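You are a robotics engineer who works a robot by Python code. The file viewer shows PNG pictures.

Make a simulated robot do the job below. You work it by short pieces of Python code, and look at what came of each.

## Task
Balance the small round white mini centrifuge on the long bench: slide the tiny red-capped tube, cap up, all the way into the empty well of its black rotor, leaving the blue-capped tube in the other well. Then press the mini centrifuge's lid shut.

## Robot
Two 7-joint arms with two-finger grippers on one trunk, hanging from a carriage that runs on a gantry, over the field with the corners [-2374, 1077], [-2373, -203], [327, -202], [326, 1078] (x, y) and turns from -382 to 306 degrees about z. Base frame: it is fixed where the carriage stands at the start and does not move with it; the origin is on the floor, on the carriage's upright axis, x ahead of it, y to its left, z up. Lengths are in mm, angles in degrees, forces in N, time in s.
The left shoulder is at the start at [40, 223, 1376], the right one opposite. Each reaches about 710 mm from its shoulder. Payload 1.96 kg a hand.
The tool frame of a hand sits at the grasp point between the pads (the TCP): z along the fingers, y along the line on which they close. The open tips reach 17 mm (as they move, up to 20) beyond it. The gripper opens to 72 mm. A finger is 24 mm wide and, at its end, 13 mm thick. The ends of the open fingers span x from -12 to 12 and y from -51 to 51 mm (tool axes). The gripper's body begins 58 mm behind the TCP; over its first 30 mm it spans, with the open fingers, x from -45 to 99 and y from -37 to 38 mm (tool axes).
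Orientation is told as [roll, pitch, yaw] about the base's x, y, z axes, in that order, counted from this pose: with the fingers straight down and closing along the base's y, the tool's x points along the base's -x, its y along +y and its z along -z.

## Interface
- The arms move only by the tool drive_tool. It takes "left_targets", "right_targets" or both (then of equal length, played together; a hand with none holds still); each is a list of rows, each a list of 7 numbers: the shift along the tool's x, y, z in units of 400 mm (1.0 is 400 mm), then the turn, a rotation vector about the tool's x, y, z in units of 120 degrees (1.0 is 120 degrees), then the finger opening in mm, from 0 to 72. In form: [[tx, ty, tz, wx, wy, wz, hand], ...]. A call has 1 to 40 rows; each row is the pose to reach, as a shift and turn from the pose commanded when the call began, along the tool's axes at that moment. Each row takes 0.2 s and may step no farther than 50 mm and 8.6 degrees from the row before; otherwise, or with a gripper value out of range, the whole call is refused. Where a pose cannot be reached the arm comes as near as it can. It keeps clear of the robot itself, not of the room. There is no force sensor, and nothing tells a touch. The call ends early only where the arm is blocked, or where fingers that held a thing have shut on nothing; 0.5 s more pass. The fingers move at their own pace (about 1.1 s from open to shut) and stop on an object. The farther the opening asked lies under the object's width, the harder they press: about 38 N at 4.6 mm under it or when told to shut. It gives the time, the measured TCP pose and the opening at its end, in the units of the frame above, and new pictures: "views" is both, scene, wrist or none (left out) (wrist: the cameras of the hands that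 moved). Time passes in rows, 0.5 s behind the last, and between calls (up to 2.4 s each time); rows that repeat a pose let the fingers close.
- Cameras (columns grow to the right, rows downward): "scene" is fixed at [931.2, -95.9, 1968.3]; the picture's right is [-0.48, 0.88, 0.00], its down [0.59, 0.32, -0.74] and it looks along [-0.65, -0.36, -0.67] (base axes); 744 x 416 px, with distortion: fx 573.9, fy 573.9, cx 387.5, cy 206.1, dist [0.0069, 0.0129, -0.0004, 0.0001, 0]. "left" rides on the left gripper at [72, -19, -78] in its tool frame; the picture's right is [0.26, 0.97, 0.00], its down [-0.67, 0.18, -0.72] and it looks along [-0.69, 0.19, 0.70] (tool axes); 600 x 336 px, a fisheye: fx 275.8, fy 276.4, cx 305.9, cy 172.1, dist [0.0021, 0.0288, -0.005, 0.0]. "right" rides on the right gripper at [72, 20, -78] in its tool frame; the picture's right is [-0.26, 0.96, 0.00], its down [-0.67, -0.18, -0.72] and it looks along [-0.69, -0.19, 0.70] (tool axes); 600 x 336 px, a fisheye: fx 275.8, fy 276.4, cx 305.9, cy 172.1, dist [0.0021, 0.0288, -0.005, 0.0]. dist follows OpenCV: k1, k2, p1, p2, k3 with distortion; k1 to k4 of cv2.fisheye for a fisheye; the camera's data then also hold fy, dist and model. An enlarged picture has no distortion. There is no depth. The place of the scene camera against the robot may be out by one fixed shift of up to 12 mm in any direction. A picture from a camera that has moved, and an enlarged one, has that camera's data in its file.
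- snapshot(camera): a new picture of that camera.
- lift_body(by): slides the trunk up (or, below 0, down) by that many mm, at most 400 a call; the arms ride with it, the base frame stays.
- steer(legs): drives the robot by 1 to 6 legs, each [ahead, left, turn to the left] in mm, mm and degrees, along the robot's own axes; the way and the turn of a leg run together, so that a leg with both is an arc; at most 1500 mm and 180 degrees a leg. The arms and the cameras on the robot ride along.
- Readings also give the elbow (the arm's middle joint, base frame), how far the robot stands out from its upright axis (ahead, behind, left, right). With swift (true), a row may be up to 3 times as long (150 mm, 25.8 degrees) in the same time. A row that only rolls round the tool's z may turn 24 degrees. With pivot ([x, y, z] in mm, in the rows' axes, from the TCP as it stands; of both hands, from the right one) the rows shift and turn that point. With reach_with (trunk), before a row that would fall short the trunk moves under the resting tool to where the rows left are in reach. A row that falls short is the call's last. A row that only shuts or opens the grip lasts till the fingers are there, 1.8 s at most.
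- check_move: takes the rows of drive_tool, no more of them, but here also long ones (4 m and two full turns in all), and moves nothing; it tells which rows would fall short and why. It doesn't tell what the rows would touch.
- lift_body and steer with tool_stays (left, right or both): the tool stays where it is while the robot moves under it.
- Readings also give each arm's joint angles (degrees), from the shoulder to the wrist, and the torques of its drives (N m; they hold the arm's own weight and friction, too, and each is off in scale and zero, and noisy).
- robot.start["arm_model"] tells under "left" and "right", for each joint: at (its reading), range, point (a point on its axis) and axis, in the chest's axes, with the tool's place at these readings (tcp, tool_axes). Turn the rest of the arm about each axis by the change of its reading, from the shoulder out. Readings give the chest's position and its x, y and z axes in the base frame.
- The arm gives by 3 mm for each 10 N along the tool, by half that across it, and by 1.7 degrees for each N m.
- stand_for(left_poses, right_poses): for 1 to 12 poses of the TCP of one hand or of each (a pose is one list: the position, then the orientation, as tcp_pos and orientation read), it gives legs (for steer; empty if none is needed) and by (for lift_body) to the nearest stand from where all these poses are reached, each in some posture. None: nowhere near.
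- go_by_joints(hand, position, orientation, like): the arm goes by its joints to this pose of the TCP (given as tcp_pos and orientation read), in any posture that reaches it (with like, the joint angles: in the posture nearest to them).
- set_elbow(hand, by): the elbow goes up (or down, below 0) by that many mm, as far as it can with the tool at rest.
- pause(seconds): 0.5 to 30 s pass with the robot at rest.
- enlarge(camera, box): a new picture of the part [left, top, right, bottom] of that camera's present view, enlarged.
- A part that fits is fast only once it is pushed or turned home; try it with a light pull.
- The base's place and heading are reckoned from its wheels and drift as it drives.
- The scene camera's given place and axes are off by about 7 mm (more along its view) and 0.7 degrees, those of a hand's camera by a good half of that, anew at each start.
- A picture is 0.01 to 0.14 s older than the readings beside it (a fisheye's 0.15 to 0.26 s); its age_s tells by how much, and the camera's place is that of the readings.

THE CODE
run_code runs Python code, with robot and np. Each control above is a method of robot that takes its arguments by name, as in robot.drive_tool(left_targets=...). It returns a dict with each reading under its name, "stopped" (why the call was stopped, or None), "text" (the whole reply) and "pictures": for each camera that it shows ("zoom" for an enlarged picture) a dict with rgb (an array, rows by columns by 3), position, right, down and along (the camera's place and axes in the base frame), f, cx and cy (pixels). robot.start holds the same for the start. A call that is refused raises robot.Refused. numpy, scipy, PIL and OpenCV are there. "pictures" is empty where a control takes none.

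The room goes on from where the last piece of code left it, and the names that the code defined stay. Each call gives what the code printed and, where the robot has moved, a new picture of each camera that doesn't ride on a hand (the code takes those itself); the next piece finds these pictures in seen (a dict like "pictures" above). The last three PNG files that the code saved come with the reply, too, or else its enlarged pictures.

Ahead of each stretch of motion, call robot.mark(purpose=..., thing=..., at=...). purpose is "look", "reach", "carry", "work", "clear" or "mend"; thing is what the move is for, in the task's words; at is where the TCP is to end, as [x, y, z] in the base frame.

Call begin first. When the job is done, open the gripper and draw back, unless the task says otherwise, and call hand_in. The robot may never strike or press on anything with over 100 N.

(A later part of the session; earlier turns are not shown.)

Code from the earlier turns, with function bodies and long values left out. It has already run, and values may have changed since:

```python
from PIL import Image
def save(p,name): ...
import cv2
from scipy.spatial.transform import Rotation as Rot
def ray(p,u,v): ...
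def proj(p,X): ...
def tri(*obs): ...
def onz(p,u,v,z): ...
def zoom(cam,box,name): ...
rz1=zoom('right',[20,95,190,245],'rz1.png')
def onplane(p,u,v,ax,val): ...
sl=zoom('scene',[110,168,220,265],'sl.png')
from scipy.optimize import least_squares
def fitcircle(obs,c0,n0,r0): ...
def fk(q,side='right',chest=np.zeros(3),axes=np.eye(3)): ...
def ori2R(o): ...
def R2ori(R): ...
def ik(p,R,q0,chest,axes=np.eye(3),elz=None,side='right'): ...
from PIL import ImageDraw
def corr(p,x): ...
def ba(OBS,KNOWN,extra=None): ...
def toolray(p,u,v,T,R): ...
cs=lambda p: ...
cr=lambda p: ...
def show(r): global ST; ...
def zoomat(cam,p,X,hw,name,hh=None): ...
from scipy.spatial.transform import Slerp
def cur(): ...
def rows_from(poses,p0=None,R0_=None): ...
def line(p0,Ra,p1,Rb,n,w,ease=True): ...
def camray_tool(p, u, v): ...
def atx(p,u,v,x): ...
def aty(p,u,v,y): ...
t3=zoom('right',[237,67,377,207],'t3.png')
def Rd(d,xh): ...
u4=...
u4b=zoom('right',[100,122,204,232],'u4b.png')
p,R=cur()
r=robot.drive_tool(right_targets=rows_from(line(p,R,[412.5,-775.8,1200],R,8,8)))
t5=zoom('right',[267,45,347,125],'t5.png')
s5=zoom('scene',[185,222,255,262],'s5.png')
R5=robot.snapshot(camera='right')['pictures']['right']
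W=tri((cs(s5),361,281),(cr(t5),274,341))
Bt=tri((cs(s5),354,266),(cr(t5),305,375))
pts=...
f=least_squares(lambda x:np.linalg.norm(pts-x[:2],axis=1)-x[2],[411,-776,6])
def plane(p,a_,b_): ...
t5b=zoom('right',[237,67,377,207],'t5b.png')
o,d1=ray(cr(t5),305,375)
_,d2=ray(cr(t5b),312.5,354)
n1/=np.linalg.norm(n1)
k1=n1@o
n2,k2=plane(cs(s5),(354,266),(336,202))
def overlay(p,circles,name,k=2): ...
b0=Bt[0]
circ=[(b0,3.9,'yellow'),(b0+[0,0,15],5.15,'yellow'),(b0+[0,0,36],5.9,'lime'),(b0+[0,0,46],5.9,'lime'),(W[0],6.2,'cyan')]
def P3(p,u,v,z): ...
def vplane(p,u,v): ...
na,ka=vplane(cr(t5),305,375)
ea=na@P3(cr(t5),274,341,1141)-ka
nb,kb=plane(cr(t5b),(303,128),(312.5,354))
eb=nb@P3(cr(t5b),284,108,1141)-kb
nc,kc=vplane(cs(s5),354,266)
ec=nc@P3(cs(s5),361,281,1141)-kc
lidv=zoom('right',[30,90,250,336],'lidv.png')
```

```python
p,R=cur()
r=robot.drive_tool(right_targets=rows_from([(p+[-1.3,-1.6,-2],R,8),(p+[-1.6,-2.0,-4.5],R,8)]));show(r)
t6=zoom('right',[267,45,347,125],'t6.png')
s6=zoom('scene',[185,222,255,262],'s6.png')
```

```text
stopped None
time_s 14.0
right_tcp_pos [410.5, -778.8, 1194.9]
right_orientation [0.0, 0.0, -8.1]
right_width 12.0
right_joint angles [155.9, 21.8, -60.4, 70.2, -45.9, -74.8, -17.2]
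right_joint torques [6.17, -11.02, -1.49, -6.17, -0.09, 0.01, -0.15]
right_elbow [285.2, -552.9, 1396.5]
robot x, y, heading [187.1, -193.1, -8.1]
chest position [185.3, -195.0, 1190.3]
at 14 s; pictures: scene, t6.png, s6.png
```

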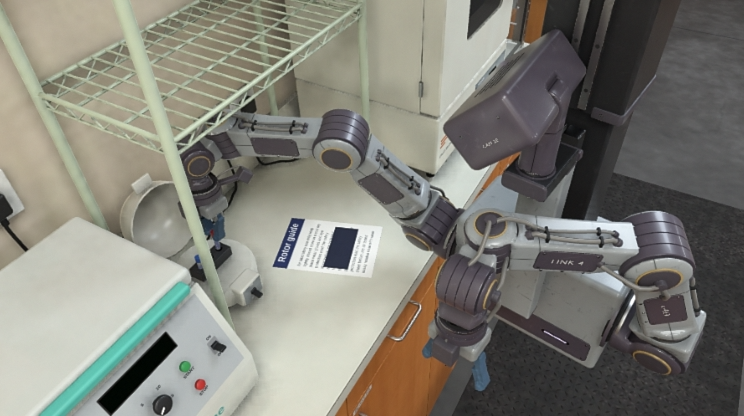

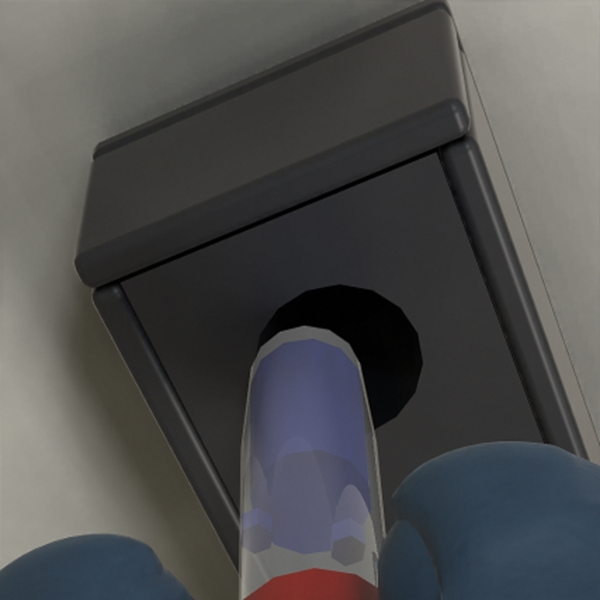

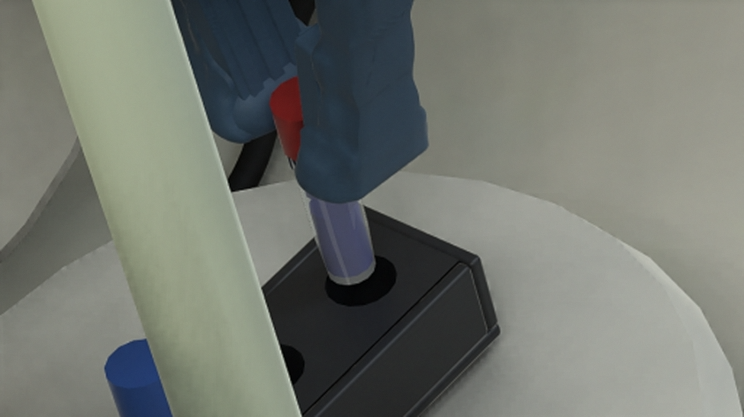

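```python
def offs(t,wuv,s,buv,tb=(305,375),sw=(361,281)):
    def res(x): # x = well - tube bottom
        return list((P3(cr(t),*wuv,1141)-P3(cr(t),*tb,1141-x[2])-x)[:2])+list((P3(cs(s),*sw,1141)-P3(cs(s),*buv,1141-x[2])-x)[:2])
    f=least_squares(res,[0,0,-3]);return f.x.round(2),f.fun.round(2)
print(offs(t5,(274,341),s5,(354,266)));print(offs(t6,(339,360),s6,(351.5,269.5)))
ch=np.array(ST['chest position']);ax=np.array(ST['chest axes'])
print(fk([156.4,21.6,-59.8,70.0,-45.8,-75.8,-16.7],'right',ch,ax)[0],fk(ST['right_joint angles'],'right',ch,ax)[0])
print(t5['position'],t6['position'],t5['age_s'],t6['age_s'],s5['age_s'],t5['cx'],t6['cx'])
t6b=zoom('right',[267,45,347,125],'t6b.png')
print(np.abs(t6b['rgb'].astype(int)-t6['rgb']).mean())
t_,_,P,A=fk(ST['right_joint angles'],'right',ch,ax)
for i in range(7): print(i+1,(np.cross(A[i],t_-[0,0,53]-P[i])*np.pi/180).round(2))
```

```text
(array([-1.07, -1.77, -6.02]), array([ 0.34, -0.65, -0.34,  0.65]))
(array([ 0.58,  2.63, -1.3 ]), array([-0.05,  0.1 ,  0.05, -0.1 ]))
[ 412.40870705 -774.98340628 1200.43430462] [ 411.29028329 -777.787165   1196.44440106]
[ 345.  -747.1 1279.4] [ 342.8 -749.  1274.1] 0.214 0.234 0.11 291.8 291.8
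5.775438888888889
1 [ 0.81 -0.12  4.65]
2 [-2.44 -0.81 -5.13]
3 [ 5.62  3.49 -0.41]
4 [-2.2   3.68 -4.35]
5 [-0.96 -2.03  0.  ]
6 [ 3.56 -1.69  0.01]
7 [ 0.  0. -0.]
at 14 s; pictures: t6b.png
```

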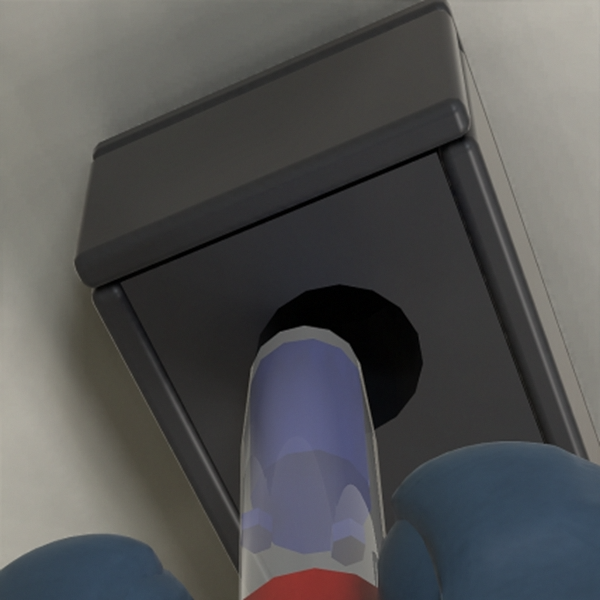

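```python
p,R=cur()
robot.mark(purpose='work',thing='red-capped tube into the empty well',at=list(p+[0.6,2.7,-21]))
r=robot.drive_tool(right_targets=rows_from([(p+[0.5,2.3,0],R,8),(p+[0.6,2.7,-1.5],R,8),(p+[0.6,2.7,-4.5],R,8),(p+[0.6,2.7,-6.5],R,8)]));show(r)
t7=zoom('right',[267,45,347,125],'t7.png')
s7=zoom('scene',[185,222,255,262],'s7.png')
```

```text
stopped None
time_s 15.2
right_tcp_pos [411.4, -775.3, 1188.9]
right_orientation [0.0, -0.1, -8.1]
right_width 12.0
right_joint angles [155.2, 20.8, -61.2, 72.2, -46.3, -72.9, -17.5]
right_joint torques [6.14, -10.56, -2.21, -6.07, -0.11, 0.0, -0.15]
right_elbow [283.8, -552.0, 1397.9]
robot x, y, heading [187.1, -193.1, -8.1]
chest position [185.3, -194.9, 1190.3]
at 15 s; pictures: scene, t7.png, s7.png
```

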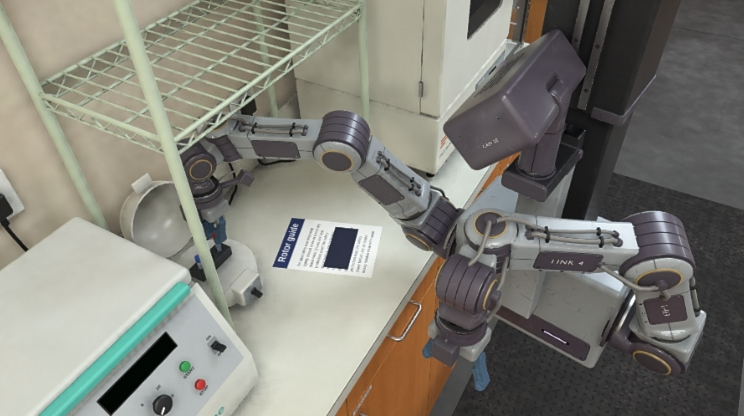

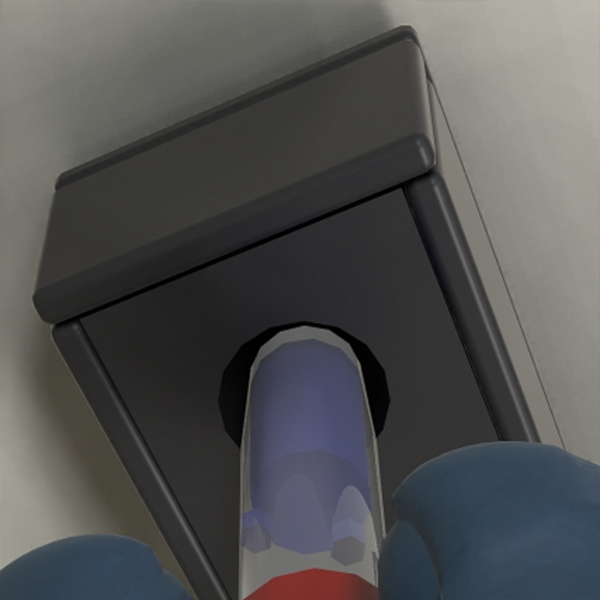

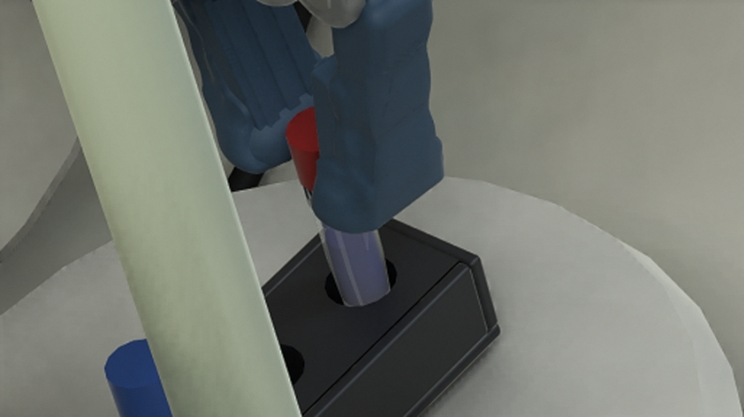

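```python
p,R=cur()
r=robot.drive_tool(right_targets=rows_from([(p+[-0.1,-0.2,-dz],R,8) for dz in (3,7,11,13.5,15.3)]));show(r)
t8=zoom('right',[237,67,377,207],'t8.png')
s8=zoom('scene',[185,222,255,262],'s8.png')
```

```text
stopped None
time_s 16.6
right_tcp_pos [411.6, -775.3, 1175.7]
right_orientation [0.0, -0.1, -8.0]
right_width 12.0
right_joint angles [153.4, 20.2, -62.3, 74.4, -46.5, -69.6, -18.5]
right_joint torques [5.59, -8.79, -1.88, -5.58, -0.01, 0.07, -0.13]
right_elbow [291.2, -549.8, 1392.1]
robot x, y, heading [187.1, -193.1, -8.1]
chest position [185.4, -195.1, 1190.4]
at 17 s; pictures: scene, t8.png, s8.png
```

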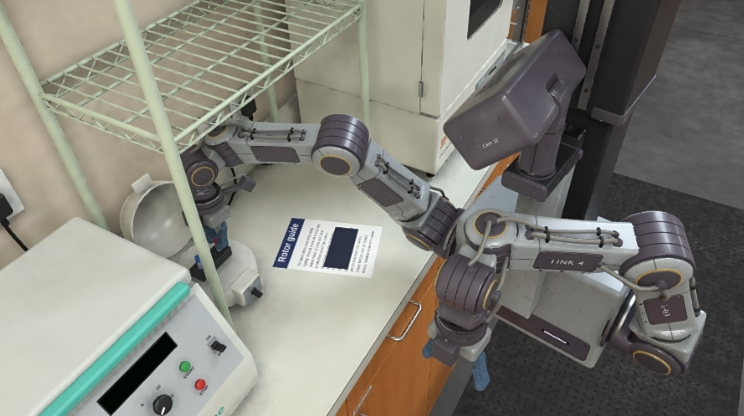

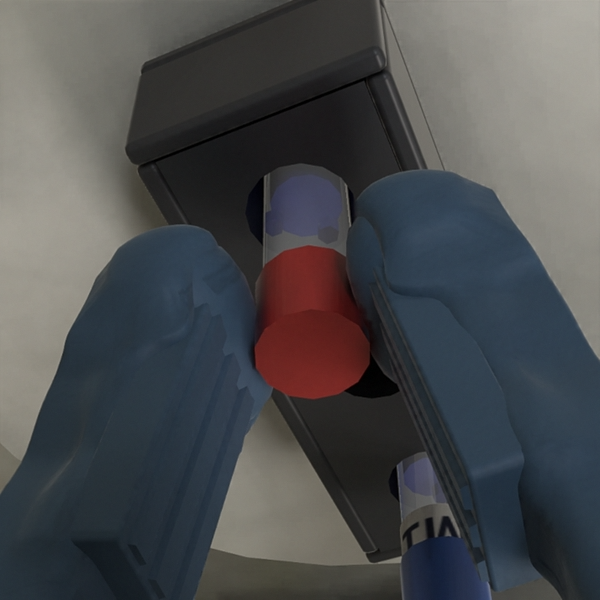

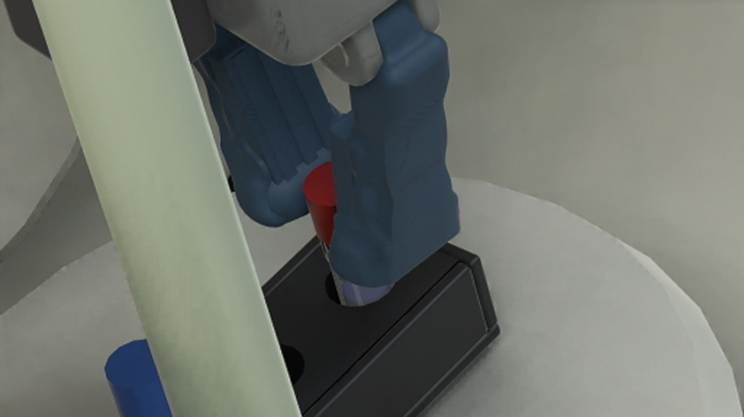

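```python
Ws=P3(cs(s8),361,281,1141);print(Ws)
for z in (1166,1168,1170): print(z,P3(cs(s8),337,183,z).round(1),P3(cs(s8),138,364,z).round(1))
print(P3(cr(u4b),210,239,1141).round(1),P3(cr(u4b),323,325,1141).round(1),P3(cr(u4b),420,398,1141).round(1),[P3(cr(u4b),368,505,z).round(1) for z in (1166,1168,1170)])
overlay(cs(s8),[([Ws[0],Ws[1],1168],5.9,'lime'),([Ws[0]+52,Ws[1],1168],5.9,'lime'),(Ws,6.6,'cyan')],'o1.png')
lid8=zoom('right',[0,100,240,336],'lid8.png')
R8=robot.snapshot(camera='right')['pictures']['right'];save(R8,'r8.png')
```

```text
[ 412.21899316 -775.31897115 1141.        ]
1166 [ 410.7 -775.8 1166. ] [ 463.1 -776.8 1166. ]
1168 [ 412.  -774.1 1168. ] [ 464.2 -775.1 1168. ]
1170 [ 413.3 -772.4 1170. ] [ 465.4 -773.5 1170. ]
[ 411.8 -774.9 1141. ] [ 437.9 -775.1 1141. ] [ 463.8 -775.  1141. ] [array([ 465.8, -778.4, 1166. ]), array([ 463.8, -775.1, 1168. ]), array([ 461.8, -771.9, 1170. ])]
at 17 s; pictures: o1.png, lid8.png, r8.png
```

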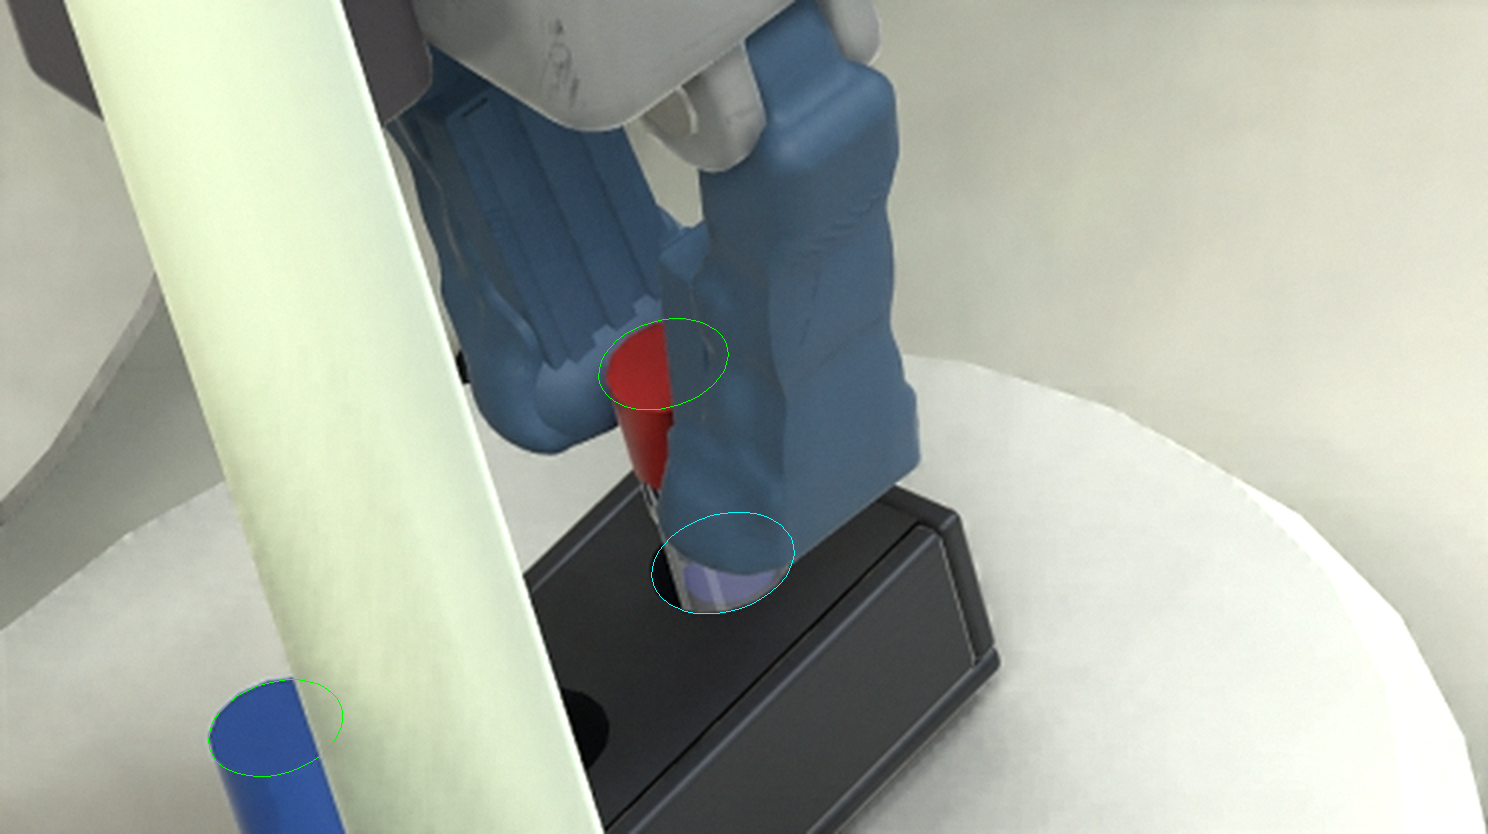

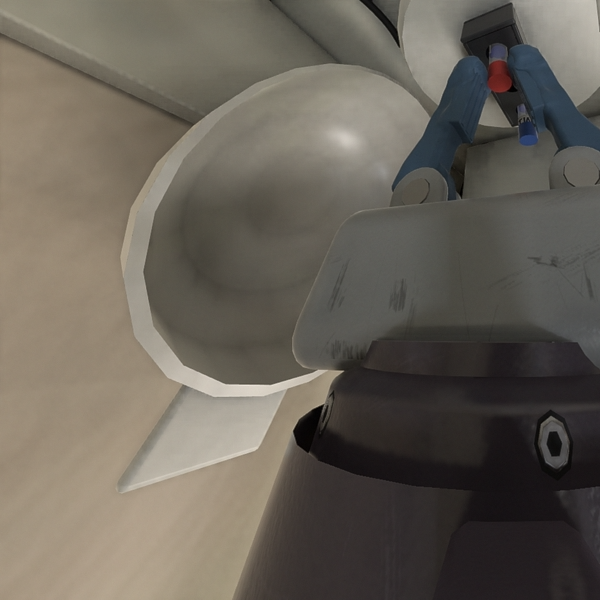

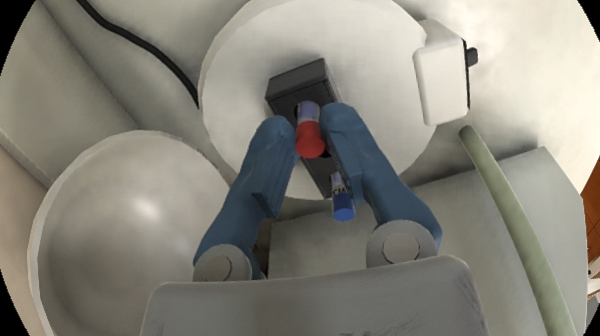

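```python
print('tab top-left front',tri((cr(lid8),121,491),(cr(lidv),187,371),(cs(sl),299,23)),tri((cr(lid8),121,491),(cs(sl),299,23),(cr(rz1),102,458)))
print('tab top-right front',tri((cr(lid8),260,452),(cs(sl),233,76)))
print('tab top-right back',onplane(cs(sl),224,71,0,457),onplane(cs(sl),233,77,0,457),onplane(cs(sl),252,116,0,457),onplane(cs(sl),241,104,0,457))
rim=fitcircle([(cs(sl),[(372,59),(333,72),(295,97),(262,137),(237,187),(226,240),(228,290),(380,388),(425,367),(468,325),(508,170)]),(cr(lid8),[(125,275),(135,335),(170,378),(222,398),(280,392),(145,207),(200,122),(290,68),(360,65),(420,92)]),(cr(u4),[(100,559),(170,553),(240,535),(310,500),(380,442),(420,380),(428,320),(400,255),(350,220),(270,204),(170,213),(70,255)])],[433,-865,1205],np.array([0,.96,.28]),75)
print(rim)
# backsplash top edge against the wall: line along x seen by two cameras
def xline(obs):
    A=[];bb=[]
    for p,u,v in obs:
        o,d=ray(p,u,v);n=np.array([d[2],-d[1]]);n/=np.linalg.norm(n);A.append(n);bb.append(n@o[1:])
    return np.linalg.lstsq(np.array(A),np.array(bb),rcond=None)[0].round(1)
print('wall line',xline([(cr(lid8),100,78),(cr(lid8),10,38),(cs(sl),520,28),(cr(rz1),60,253)]))
print('splash foot',xline([(cr(lid8),300,25),(cs(sl),640,102),(cr(rz1),200,180)]))
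H=np.array([438,-855.5,1118.]);
def lidpt(x,r,u,ang):
    a_=np.radians(ang);return H+np.array([x,r*np.cos(a_)-u*np.sin(a_),r*np.sin(a_)+u*np.cos(a_)])
def lidover(p,ang,name,prof=((78,0),(76,20),(70,35),(55,50),(30,60)),k=2):
    im=Image.fromarray(p['rgb']);im=im.resize((im.width*k,im.height*k),Image.LANCZOS);d=ImageDraw.Draw(im)
    for (rad,u),col in zip(prof,['red','yellow','lime','cyan','magenta','white']):
        Q=(proj(p,[lidpt(rad*np.sin(t),80+rad*np.cos(t),u,ang) for t in np.linspace(0,2*np.pi,60)])+.5)*k
        d.line([tuple(x) for x in Q],fill=col)
    im.save(name)
lidover(cs(sl),100,'o1.png');lidover(cr(rz1),100,'o2.png')
```

```text
tab top-left front (array([ 419.2, -900.8, 1290.1]), [0.4, 0.7, 0.4]) (array([ 418.6, -901.4, 1289.8]), [0.6, 0.7, 1.2])
tab top-right front (array([ 458. , -899.2, 1290. ]), [0.7, 0.7])
tab top-right back [ 457.  -906.4 1288.3] [ 457.  -901.6 1286.9] [ 457.  -899.3 1265.7] [ 457.  -903.7 1270.7]
(array([ 437.9, -869.6, 1197. ]), array([-0.003,  0.982,  0.191]), np.float64(77.4), np.float64(0.83))
wall line [-929.5 1179.1]
splash foot [-938.7 1070.4]
at 17 s; pictures: o1.png, o2.png
```

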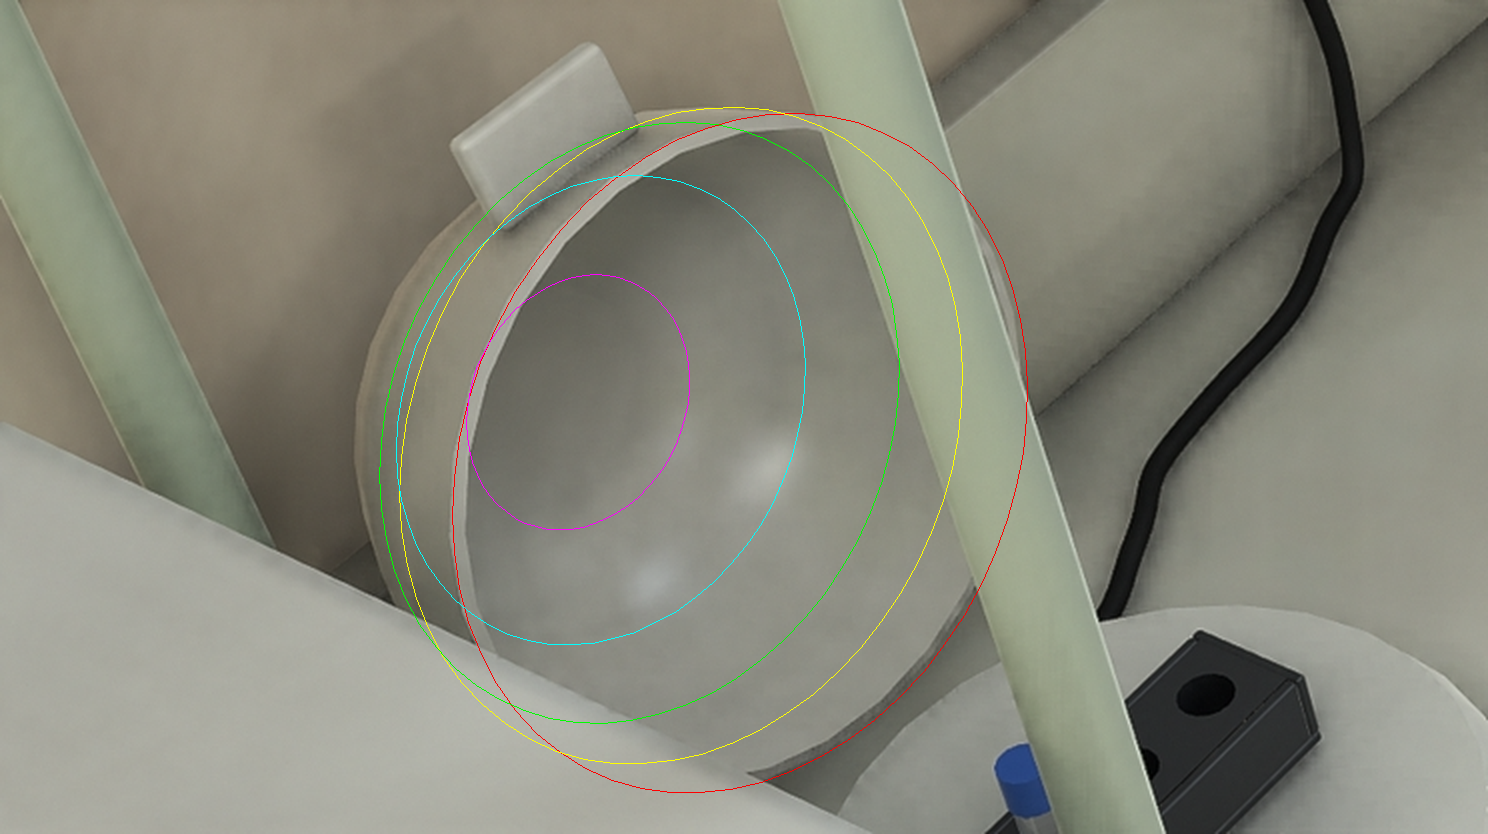

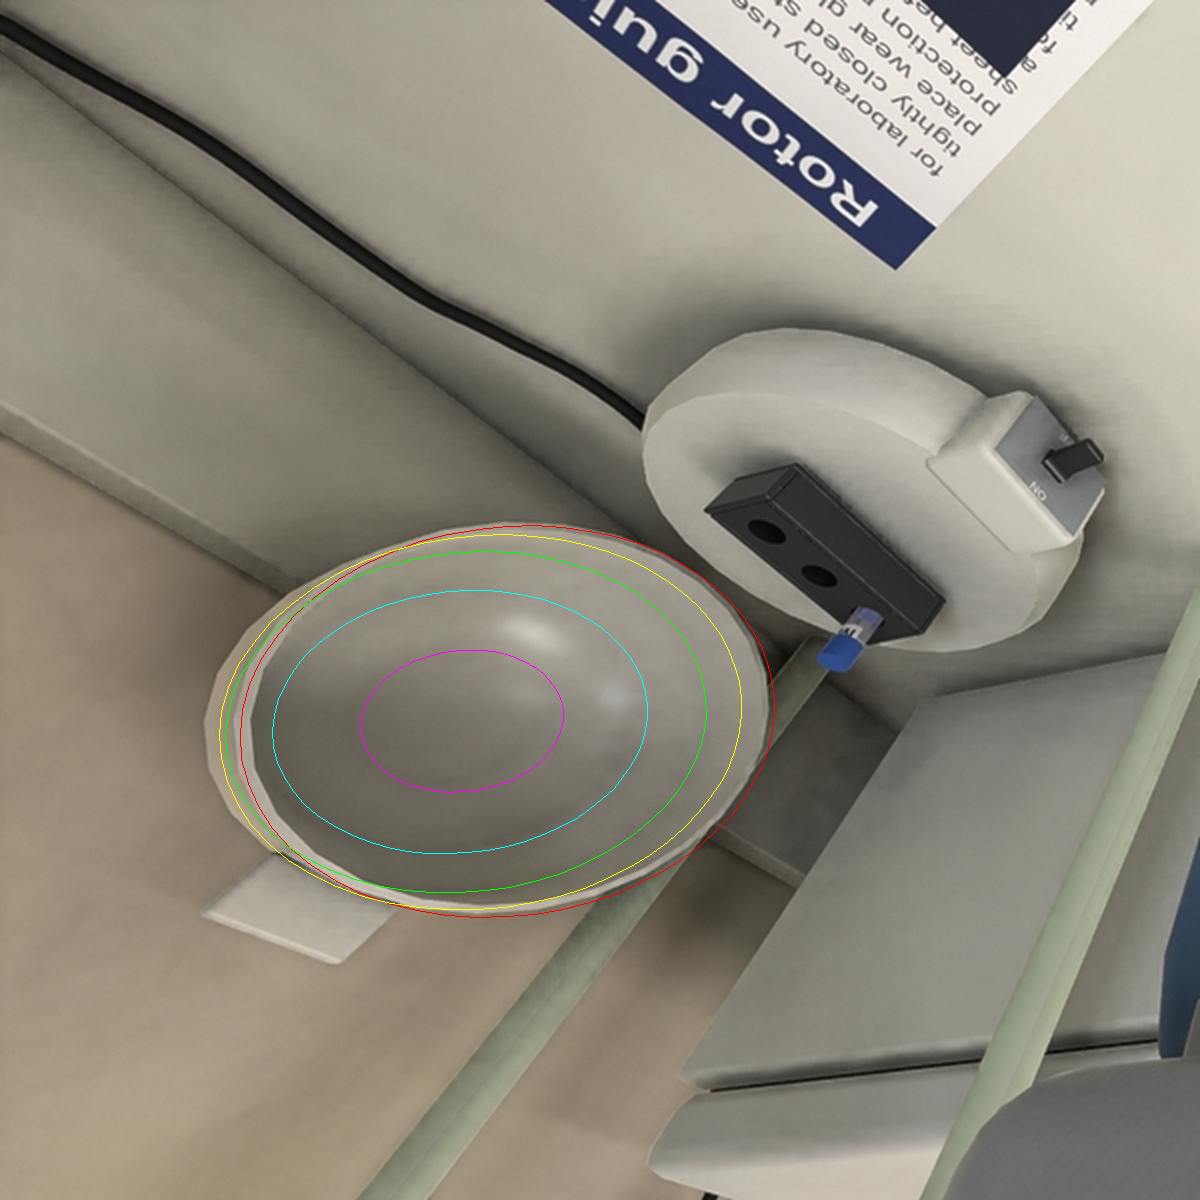

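```python
e=onplane(cs(sl),1025/2,65/2,1,-938.7);print('splash top',e,'wall',P3(cs(sl),990/2,42/2,e[2]).round(1))
e=onplane(cr(rz1),100/2,462/2,1,-938.7);print('splash top',e,'wall',P3(cr(rz1),100/2,492/2,e[2]).round(1))
for uv in [(358,205),(385,176),(430,170),(465,177),(497,194),(530,250),(600,365)]: print(uv,atx(t3,*uv,10))
for uv in [(212,235),(175,225),(125,243),(98,280),(65,345),(18,470)]: print(uv,atx(t3,*uv,10))
def hookR(th,ph):
    th,ph=np.radians([th,ph]);n=np.array([0,np.cos(th),-np.sin(th)]);d=np.cos(ph)*np.array([0,-np.sin(th),-np.cos(th)])+np.sin(ph)*np.array([1,0,0]);return Rd(d,n)
ch=np.array(ST['chest position']);ax=np.array(ST['chest axes']);qn=np.array(ST['right_joint angles'])
def armtop(q):
    t,_,P,A=fk(q,'right',ch,ax)
    cyl=lambda c,a,h,r:c[2]+abs(a[2])*h+np.sqrt(1-a[2]**2)*r
    return round(max(cyl(P[4],A[4],46,30),cyl(P[4],A[4],56,9))),round(cyl(P[5],A[5],40,34)),P
for th,ph in [(30,35),(30,40),(35,30),(35,35),(40,25),(25,45),(45,0)]:
    q,e=ik(np.array([432,-915,1293]),hookR(th,ph),qn,ch,ax);a5,a6,P=armtop(q)
    print(th,ph,R2ori(hookR(th,ph)).round(0),q.round(0),round(e,1),'el',P[3].round(0),'j5',P[4].round(0),'j6',P[5].round(0),a5,a6)
```

```text
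splash top [ 283.8 -938.7 1171. ] wall [ 281.1 -953.  1171. ]
splash top [ 309.7 -938.7 1167.2] wall [ 318.9 -956.6 1167.2]
(358, 205) [10.   9.6 16.5]
(385, 176) [10.  12.6 20.7]
(430, 170) [10.  17.3 19.9]
(465, 177) [10.  20.6 17.2]
(497, 194) [10.  23.2 13. ]
(530, 250) [10.  24.9  3.1]
(600, 365) [ 10.   28.  -13.5]
(212, 235) [10.  -5.9 17.2]
(175, 225) [ 10.  -10.3  20.7]
(125, 243) [ 10.  -15.8  19.4]
(98, 280) [ 10.  -18.2  13.7]
(65, 345) [ 10.  -20.3   3.9]
(18, 470) [ 10.  -22.1 -12.6]
30 35 [ 35. -30. -90.] [170.  37. -53.  53. -21. -52.  29.] 0.0 el [ 219. -601. 1380.] j5 [ 287. -793. 1410.] j6 [ 333. -844. 1416.] 1466 1457
30 40 [ 40. -30. -90.] [170.  39. -58.  51. -35. -48.  37.] 0.0 el [ 214. -608. 1373.] j5 [ 267. -805. 1401.] j6 [ 321. -849. 1408.] 1457 1447
35 30 [ 30. -35. -90.] [168.  31. -55.  59. -17. -46.  26.] 0.0 el [ 231. -583. 1393.] j5 [ 303. -774. 1415.] j6 [ 346. -829. 1416.] 1472 1454
35 35 [ 35. -35. -90.] [170.  33. -57.  59. -23. -43.  27.] 0.0 el [ 221. -588. 1391.] j5 [ 286. -783. 1408.] j6 [ 333. -834. 1409.] 1465 1449
40 25 [ 25. -40. -90.] [164.  26. -58.  64. -15. -40.  26.] 0.0 el [ 248. -565. 1403.] j5 [ 319. -758. 1417.] j6 [ 359. -814. 1413.] 1474 1447
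25 45 [ 45. -25. -90.] [170.  47. -55.  41. -43. -54.  45.] 0.0 el [ 208. -630. 1348.] j5 [ 253. -827. 1388.] j6 [ 310. -863. 1404.] 1444 1443
45 0 [  0. -45. -90.] [146.  18. -63.  57.  -4. -50.  33.] 0.0 el [ 322. -543. 1384.] j5 [ 403. -730. 1415.] j6 [ 432. -793. 1415.] 1470 1462
at 17 s; pictures: none, as the robot has not moved
```

```python
from scipy.interpolate import PchipInterpolator
def handpts(w=0):
    P=[]
    for z,yo,xh in [(20.5,9,8),(19,12,10.5),(15,14.5,12),(10,15.5,12),(5,16.5,12),(0,17,12),(-6,18,12),(-13,19.5,12),(-25,25,12),(-40,37,12),(-58,38,14)]:
        yo=yo+w/2*max(0,(z+47)/62)
        for x in np.linspace(-xh,xh,7):
            for y in np.linspace(-yo,yo,9): P.append([x,y,z])
    for z in(-58,-73,-88,-110):
        for x in np.linspace(-45,99,10):
            for y in np.linspace(-40,40,5): P.append([x,y,z])
    return np.array(P)
prof=np.array([(0,0),(78,0),(78,30),(72,45),(55,60),(30,68),(0,70),(-30,68),(-30,0)],np.float32)
def tolid(X,ang):
    a_=np.radians(ang);D=X-H;return np.stack([D[:,0],D[:,1]*np.cos(a_)+D[:,2]*np.sin(a_),-D[:,1]*np.sin(a_)+D[:,2]*np.cos(a_)],1)
def clear(p,R,ang,w=0):
    X=handpts(w)@R.T+p;L=tolid(X,ang)
    dd=min(-cv2.pointPolygonTest(prof,(float(np.hypot(x,r-80)),float(u)),True) for x,r,u in L)
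    qd=np.abs(L-[0,166,17.7])-[19.5,11.3,3.5];dt=(np.linalg.norm(np.maximum(qd,0),axis=1)+np.minimum(qd.max(1),0)).min()
    return dict(dome=round(dd,1),tab=round(float(dt),1),wall=round(float(X[:,1].min()+955)),post=round(float(np.hypot(X[:,0]-527,X[:,1]+657).min()-11)),low=round(float(X[:,2].min())))
RH=hookR(36,30)
p,R=cur()
sl_=Slerp([0,1],Rot.from_matrix([R,RH]));print(np.degrees(Rot.from_matrix(R.T@RH).magnitude()))
K=np.array([0,1,2,3,7,11,14,17,19,21])
WP=np.array([p,p+[0,0,6],p+[0,0,20],p+[-1,0,38],[400,-788,1258],[390,-825,1290],[385,-868,1298],[386,-908,1296],[405,-918,1294],[428,-918,1293]])
fp=PchipInterpolator(K,WP);fr=PchipInterpolator([0,2,3,4,15,16,17,21],[0,0,0.04,0.112,0.915,0.975,1,1])
path=[(p,R,30)]+[(fp(k),sl_(float(np.clip(fr(k),0,1))).as_matrix(),30 if k<5 else 0) for k in range(1,22)]
qq=qn
for k,(pp,RR,w) in enumerate(path):
    qq,e=ik(pp,RR,qq,ch,ax);a5,a6,P=armtop(qq)
    print(k,pp.round(0),qq.round(0),round(e,1),a5,a6,P[3][2].round(0),clear(pp,RR,100.5,w))
cm=robot.check_move(right_targets=rows_from(path));print(cm['text'])
```

```text
83.48879448998737
0 [ 412. -775. 1176.] [153.  20. -62.  74. -47. -70. -19.] 0.0 1428 1383 1396.0 {'dome': 54.9, 'tab': 76.6, 'wall': 134, 'post': 96, 'low': 1155}
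1 [ 412. -775. 1182.] [154.  21. -62.  73. -46. -71. -18.] 0.0 1433 1389 1397.0 {'dome': 56.0, 'tab': 76.5, 'wall': 134, 'post': 96, 'low': 1161}
2 [ 412. -775. 1196.] [156.  21. -61.  71. -46. -74. -17.] 0.0 1444 1403 1399.0 {'dome': 58.5, 'tab': 76.5, 'wall': 134, 'post': 96, 'low': 1175}
3 [ 411. -775. 1214.] [159.  21. -60.  70. -45. -76. -15.] 0.0 1457 1421 1404.0 {'dome': 60.7, 'tab': 75.3, 'wall': 132, 'post': 99, 'low': 1193}
4 [ 409. -776. 1227.] [162.  21. -60.  71. -43. -76. -12.] 0.0 1467 1434 1410.0 {'dome': 60.6, 'tab': 74.6, 'wall': 129, 'post': 104, 'low': 1206}
5 [ 406. -779. 1238.] [165.  21. -60.  72. -41. -74.  -9.] 0.0 1475 1445 1415.0 {'dome': 61.8, 'tab': 72.9, 'wall': 125, 'post': 112, 'low': 1217}
6 [ 403. -783. 1249.] [168.  20. -61.  73. -40. -72.  -6.] 0.0 1481 1453 1419.0 {'dome': 65.4, 'tab': 71.5, 'wall': 120, 'post': 121, 'low': 1227}
7 [ 400. -788. 1258.] [170.  19. -62.  74. -38. -70.  -3.] 0.0 1486 1461 1422.0 {'dome': 70.1, 'tab': 73.5, 'wall': 116, 'post': 131, 'low': 1236}
8 [ 397. -794. 1267.] [170.  20. -65.  72. -45. -67.   6.] 0.0 1491 1466 1422.0 {'dome': 65.1, 'tab': 77.8, 'wall': 111, 'post': 141, 'low': 1245}
9 [ 395. -803. 1277.] [170.  20. -68.  71. -50. -63.  14.] 0.0 1496 1470 1421.0 {'dome': 57.6, 'tab': 75.9, 'wall': 103, 'post': 153, 'low': 1254}
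10 [ 392. -814. 1285.] [170.  20. -71.  69. -52. -60.  19.] 0.0 1499 1473 1421.0 {'dome': 48.5, 'tab': 67.0, 'wall': 95, 'post': 163, 'low': 1261}
11 [ 390. -825. 1290.] [170.  20. -73.  69. -52. -56.  23.] 0.0 1500 1474 1420.0 {'dome': 39.7, 'tab': 58.3, 'wall': 87, 'post': 170, 'low': 1267}
12 [ 388. -838. 1294.] [170.  21. -74.  69. -51. -53.  26.] 0.0 1499 1473 1420.0 {'dome': 30.4, 'tab': 48.8, 'wall': 78, 'post': 173, 'low': 1270}
13 [ 386. -853. 1297.] [170.  22. -75.  68. -49. -50.  29.] 0.0 1497 1471 1418.0 {'dome': 23.6, 'tab': 38.3, 'wall': 67, 'post': 173, 'low': 1273}
14 [ 385. -868. 1298.] [170.  23. -75.  67. -46. -46.  31.] 0.0 1493 1467 1416.0 {'dome': 18.9, 'tab': 26.0, 'wall': 57, 'post': 171, 'low': 1274}
15 [ 385. -883. 1298.] [169.  24. -75.  67. -43. -43.  33.] 0.0 1488 1461 1413.0 {'dome': 14.8, 'tab': 14.4, 'wall': 47, 'post': 171, 'low': 1270}
16 [ 385. -898. 1297.] [169.  25. -74.  66. -41. -40.  35.] 0.0 1483 1455 1410.0 {'dome': 16.2, 'tab': 13.1, 'wall': 36, 'post': 172, 'low': 1265}
17 [ 386. -908. 1296.] [168.  27. -74.  64. -39. -40.  37.] 0.0 1480 1452 1405.0 {'dome': 17.3, 'tab': 12.4, 'wall': 25, 'post': 176, 'low': 1262}
18 [ 393. -915. 1295.] [167.  29. -72.  61. -39. -41.  37.] 0.0 1477 1451 1399.0 {'dome': 14.9, 'tab': 5.4, 'wall': 19, 'post': 176, 'low': 1261}
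19 [ 405. -918. 1294.] [166.  30. -70.  58. -38. -41.  38.] 0.0 1475 1451 1394.0 {'dome': 11.4, 'tab': 0.3, 'wall': 15, 'post': 170, 'low': 1260}
20 [ 416. -918. 1293.] [164.  30. -68.  57. -37. -42.  39.] 0.0 1475 1451 1392.0 {'dome': 8.6, 'tab': -0.9, 'wall': 15, 'post': 162, 'low': 1260}
21 [ 428. -918. 1293.] [162.  31. -66.  55. -36. -42.  40.] 0.0 1474 1451 1389.0 {'dome': 6.1, 'tab': -1.2, 'wall': 15, 'post': 153, 'low': 1259}
every row is in reach
at 17 s; pictures: scene
```

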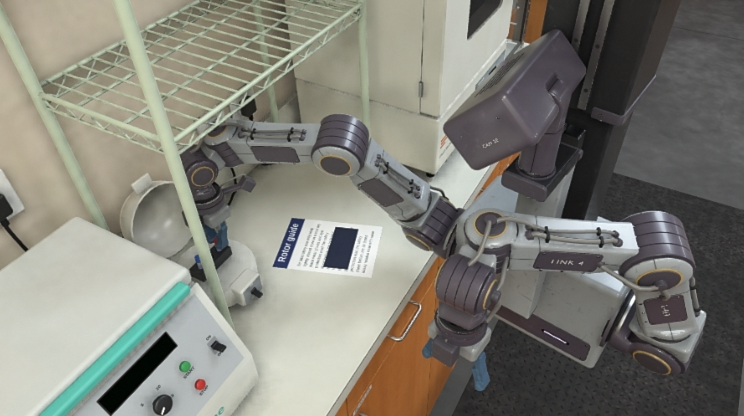

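```python
RH=hookR(35,33)
p,R=cur()
sl_=Slerp([0,1],Rot.from_matrix([R,RH]));print(np.degrees(Rot.from_matrix(R.T@RH).magnitude()))
K=np.array([0,1,2,3,7,11,14,16,18,19])
WP=np.array([p,p+[0,0,6],p+[0,0,20],p+[-1,0,32],[400,-790,1226],[388,-820,1250],[378,-860,1274],[378,-895,1286],[386,-917,1290],[391,-922,1291]])
fp=PchipInterpolator(K,WP);fr=PchipInterpolator([0,2,3,4,13,14,15,21],[0,0,0.05,0.135,0.92,0.98,1,1])
path=[(p,R,28)]+[(fp(k),sl_(float(np.clip(fr(k),0,1))).as_matrix(),28 if k<6 else 0) for k in range(1,20)]
qq=qn
for k,(pp,RR,w) in enumerate(path+[(np.array([410,-922,1291]),RH,0),(np.array([430,-921,1291]),RH,0)]):
    qq,e=ik(pp,RR,qq,ch,ax);a5,a6,P=armtop(qq)
    print(k,pp.round(0),qq.round(0),round(e,1),a5,a6,P[3][2].round(0),clear(pp,RR,100.5,w))
print([round(np.degrees(Rot.from_matrix(path[i][1].T@path[i+1][1]).magnitude()),1) for i in range(len(path)-1)])
cm=robot.check_move(right_targets=rows_from(path));print(cm['text'])
```

```text
83.42137819243557
0 [ 412. -775. 1176.] [153.  20. -62.  74. -47. -70. -19.] 0.0 1428 1383 1396.0 {'dome': 54.9, 'tab': 76.6, 'wall': 134, 'post': 96, 'low': 1155}
1 [ 412. -775. 1182.] [154.  21. -62.  73. -46. -71. -18.] 0.0 1433 1389 1397.0 {'dome': 56.0, 'tab': 76.5, 'wall': 134, 'post': 96, 'low': 1161}
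2 [ 412. -775. 1196.] [156.  21. -61.  71. -46. -74. -17.] 0.0 1444 1403 1399.0 {'dome': 58.5, 'tab': 76.5, 'wall': 134, 'post': 96, 'low': 1175}
3 [ 411. -775. 1208.] [159.  21. -60.  71. -45. -75. -15.] 0.0 1453 1415 1404.0 {'dome': 59.2, 'tab': 74.6, 'wall': 132, 'post': 99, 'low': 1187}
4 [ 409. -777. 1214.] [162.  20. -61.  74. -43. -71. -12.] 0.0 1457 1421 1410.0 {'dome': 57.0, 'tab': 71.3, 'wall': 128, 'post': 106, 'low': 1192}
5 [ 406. -780. 1218.] [164.  20. -63.  77. -42. -67.  -9.] 0.0 1459 1424 1415.0 {'dome': 53.2, 'tab': 67.3, 'wall': 123, 'post': 115, 'low': 1195}
6 [ 403. -785. 1222.] [167.  19. -64.  80. -40. -63.  -6.] 0.0 1459 1426 1420.0 {'dome': 50.0, 'tab': 64.2, 'wall': 118, 'post': 126, 'low': 1199}
7 [ 400. -790. 1226.] [169.  18. -65.  83. -38. -59.  -3.] 0.0 1460 1427 1424.0 {'dome': 50.1, 'tab': 65.1, 'wall': 114, 'post': 138, 'low': 1203}
8 [ 397. -796. 1231.] [170.  17. -68.  85. -40. -54.   3.] 0.0 1460 1427 1427.0 {'dome': 53.7, 'tab': 69.3, 'wall': 110, 'post': 148, 'low': 1208}
9 [ 394. -803. 1237.] [170.  16. -71.  86. -43. -48.   9.] 0.0 1461 1427 1429.0 {'dome': 50.7, 'tab': 75.4, 'wall': 106, 'post': 156, 'low': 1214}
10 [ 391. -811. 1243.] [170.  15. -73.  87. -44. -43.  14.] 0.0 1462 1427 1430.0 {'dome': 43.6, 'tab': 78.0, 'wall': 102, 'post': 162, 'low': 1219}
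11 [ 388. -820. 1250.] [170.  14. -75.  88. -45. -39.  19.] 0.0 1462 1426 1431.0 {'dome': 35.6, 'tab': 69.2, 'wall': 97, 'post': 162, 'low': 1226}
12 [ 384. -831. 1258.] [170.  14. -77.  88. -45. -35.  24.] 0.0 1464 1427 1431.0 {'dome': 25.9, 'tab': 58.2, 'wall': 91, 'post': 160, 'low': 1233}
13 [ 380. -845. 1266.] [170.  15. -78.  87. -45. -32.  28.] 0.0 1466 1429 1430.0 {'dome': 14.1, 'tab': 44.3, 'wall': 82, 'post': 159, 'low': 1237}
14 [ 378. -860. 1274.] [170.  17. -78.  84. -44. -31.  32.] 0.0 1467 1431 1428.0 {'dome': 7.6, 'tab': 31.5, 'wall': 72, 'post': 160, 'low': 1241}
15 [ 378. -878. 1281.] [170.  20. -78.  78. -43. -32.  34.] 0.0 1470 1436 1421.0 {'dome': 4.5, 'tab': 21.5, 'wall': 55, 'post': 167, 'low': 1246}
16 [ 378. -895. 1286.] [170.  25. -77.  71. -44. -35.  36.] 0.0 1471 1440 1411.0 {'dome': 9.7, 'tab': 20.1, 'wall': 38, 'post': 177, 'low': 1251}
17 [ 381. -908. 1288.] [170.  28. -75.  65. -43. -38.  36.] 0.0 1470 1442 1403.0 {'dome': 12.8, 'tab': 17.2, 'wall': 26, 'post': 183, 'low': 1254}
18 [ 386. -917. 1290.] [169.  31. -73.  60. -42. -40.  37.] 0.0 1469 1443 1395.0 {'dome': 13.6, 'tab': 12.5, 'wall': 16, 'post': 185, 'low': 1255}
19 [ 391. -922. 1291.] [169.  33. -72.  57. -41. -42.  38.] 0.0 1468 1444 1390.0 {'dome': 14.4, 'tab': 10.0, 'wall': 11, 'post': 185, 'low': 1256}
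20 [ 410 -922 1291] [166.  33. -69.  55. -40. -42.  39.] 0.0 1468 1445 1386.0 {'dome': 9.7, 'tab': 0.8, 'wall': 11, 'post': 173, 'low': 1256}
21 [ 430 -921 1291] [163.  34. -66.  52. -39. -42.  41.] 0.0 1468 1445 1382.0 {'dome': 5.3, 'tab': -0.3, 'wall': 12, 'post': 159, 'low': 1256}
[np.float64(0.0), np.float64(0.0), np.float64(4.2), np.float64(7.1), np.float64(7.3), np.float64(7.6), np.float64(7.8), np.float64(7.8), np.float64(7.7), np.float64(7.5), np.float64(7.1), np.float64(6.6), np.float64(6.0), np.float64(5.0), np.float64(1.7), np.float64(0.0), np.float64(0.0), np.float64(0.0), np.float64(0.0)]
every row is in reach
at 17 s; pictures: scene
```

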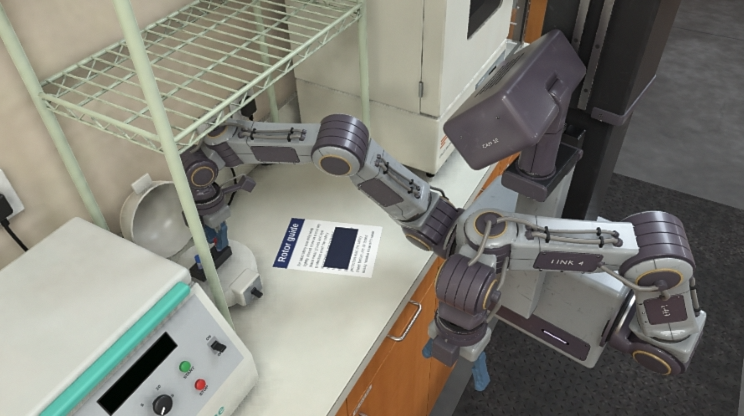

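```python
p,R=cur()
robot.mark(purpose='clear',thing='red-capped tube',at=list(p+[0,0,28]))
r=robot.drive_tool(right_targets=rows_from([(p,R,28),(p+[0,0,7],R,28),(p+[0,0,19],R,28),(p+[0,0,28],R,28)]));show(r)
t9=zoom('right',[237,47,377,207],'t9.png')
s9=zoom('scene',[185,222,255,275],'s9.png')
```

```text
stopped None
time_s 18.3
right_tcp_pos [411.4, -775.5, 1201.7]
right_orientation [0.0, -0.1, -8.0]
right_width 28.2
right_joint angles [156.7, 21.4, -59.9, 70.2, -45.6, -75.9, -17.0]
right_joint torques [6.98, -10.0, -1.22, -6.56, 0.04, -0.19, -0.08]
right_elbow [281.3, -554.0, 1398.5]
robot x, y, heading [187.1, -193.1, -8.1]
chest position [185.3, -195.0, 1190.3]
at 18 s; pictures: scene, t9.png, s9.png
```

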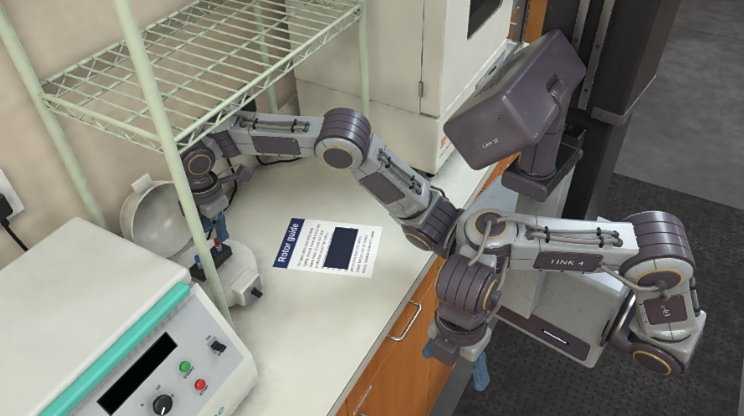

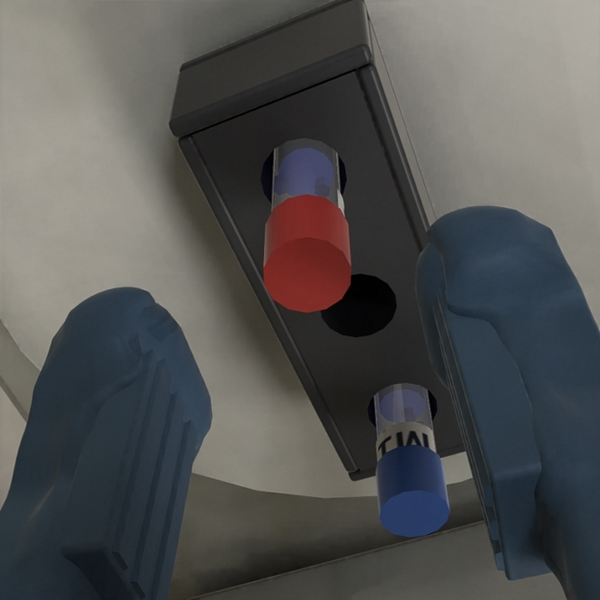

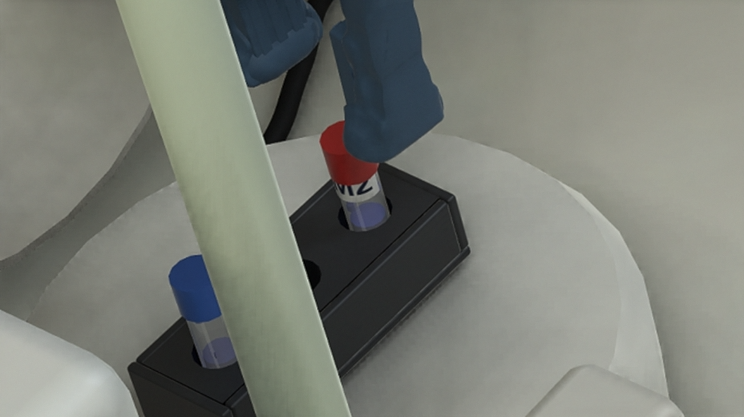

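```python
red=tri((cs(s9),344.5,138),(cr(t9),307,275));blue=tri((cs(s9),194,273),(cr(t9),414.5,513));print(red,blue)
assert abs(red[0][2]-blue[0][2])<1.5
p,R=cur();qn=np.array(ST['right_joint angles'])
sl_=Slerp([0,1],Rot.from_matrix([R,RH]))
K=np.array([2,3,7,11,14,16,18,19])
WP=np.array([p,p+[-1,0,7],[398,-788,1228],[381,-818,1253],[370,-858,1278],[372,-893,1289],[382,-914,1292],[387,-918,1293]])
fp=PchipInterpolator(K,WP)
path=[(fp(k),sl_(float(np.clip(fr(k),0,1))).as_matrix(),28 if k<5 else 0) for k in range(3,20)]
qq=qn;ok=True
for k,(pp,RR,w) in enumerate(path):
    qq,e=ik(pp,RR,qq,ch,ax);a5,a6,P=armtop(qq);cl=clear(pp,RR,100.5,w)
    print(k,pp.round(0),a5,cl); ok&=a5<1478 and cl['dome']>9 and cl['tab']>9
if ok:
    robot.mark(purpose='reach',thing="mini centrifuge's lid",at=[430,-923,1293])
    r=robot.drive_tool(right_targets=rows_from(path));show(r)
    R10=robot.snapshot(camera='right')['pictures']['right'];save(R10,'r10.png')
    t10=zoom('right',[200,60,400,260],'t10.png')
    s10=zoom('scene',[100,120,240,215],'s10.png')
```

```text
(array([ 413. , -774.1, 1169.3]), [0.6, 0.6]) (array([ 464.8, -775.6, 1169.4]), [0.7, 0.7])
0 [ 410. -776. 1209.] 1453 {'dome': 59.2, 'tab': 74.4, 'wall': 132, 'post': 100, 'low': 1188}
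1 [ 408. -777. 1214.] 1457 {'dome': 57.1, 'tab': 71.4, 'wall': 128, 'post': 106, 'low': 1192}
2 [ 405. -780. 1219.] 1459 {'dome': 53.9, 'tab': 68.1, 'wall': 124, 'post': 115, 'low': 1197}
3 [ 402. -784. 1223.] 1461 {'dome': 51.9, 'tab': 66.1, 'wall': 119, 'post': 126, 'low': 1201}
4 [ 398. -788. 1228.] 1461 {'dome': 53.3, 'tab': 68.0, 'wall': 116, 'post': 137, 'low': 1205}
5 [ 394. -793. 1234.] 1463 {'dome': 57.7, 'tab': 73.3, 'wall': 112, 'post': 149, 'low': 1211}
6 [ 390. -800. 1240.] 1464 {'dome': 53.4, 'tab': 80.5, 'wall': 108, 'post': 158, 'low': 1216}
7 [ 385. -809. 1246.] 1464 {'dome': 46.1, 'tab': 80.8, 'wall': 104, 'post': 165, 'low': 1222}
8 [ 381. -818. 1253.] 1465 {'dome': 38.1, 'tab': 72.8, 'wall': 99, 'post': 168, 'low': 1229}
9 [ 376. -829. 1261.] 1467 {'dome': 28.6, 'tab': 62.2, 'wall': 93, 'post': 167, 'low': 1237}
10 [ 372. -843. 1270.] 1469 {'dome': 19.2, 'tab': 49.5, 'wall': 84, 'post': 166, 'low': 1241}
11 [ 370. -858. 1278.] 1471 {'dome': 15.6, 'tab': 38.9, 'wall': 74, 'post': 166, 'low': 1245}
12 [ 371. -876. 1285.] 1473 {'dome': 11.9, 'tab': 29.4, 'wall': 57, 'post': 172, 'low': 1250}
13 [ 372. -893. 1289.] 1474 {'dome': 14.9, 'tab': 26.1, 'wall': 40, 'post': 180, 'low': 1254}
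14 [ 376. -905. 1291.] 1473 {'dome': 16.5, 'tab': 21.9, 'wall': 28, 'post': 185, 'low': 1256}
15 [ 382. -914. 1292.] 1472 {'dome': 16.5, 'tab': 16.2, 'wall': 19, 'post': 186, 'low': 1257}
16 [ 387. -918. 1293.] 1472 {'dome': 16.1, 'tab': 11.6, 'wall': 15, 'post': 185, 'low': 1258}
stopped None
time_s 22.3
right_tcp_pos [385.7, -917.0, 1293.8]
right_orientation [33.0, -35.1, -90.1]
right_width 0.0
right_joint angles [164.0, 32.7, -81.0, 52.7, -56.1, -36.2, 49.5]
right_joint torques [3.43, -13.41, -1.0, -6.8, 0.32, 0.74, -0.14]
right_elbow [227.7, -592.1, 1385.3]
robot x, y, heading [187.1, -193.1, -8.1]
chest position [185.3, -195.0, 1189.9]
at 22 s; pictures: scene, r10.png, t10.png, s10.png
```

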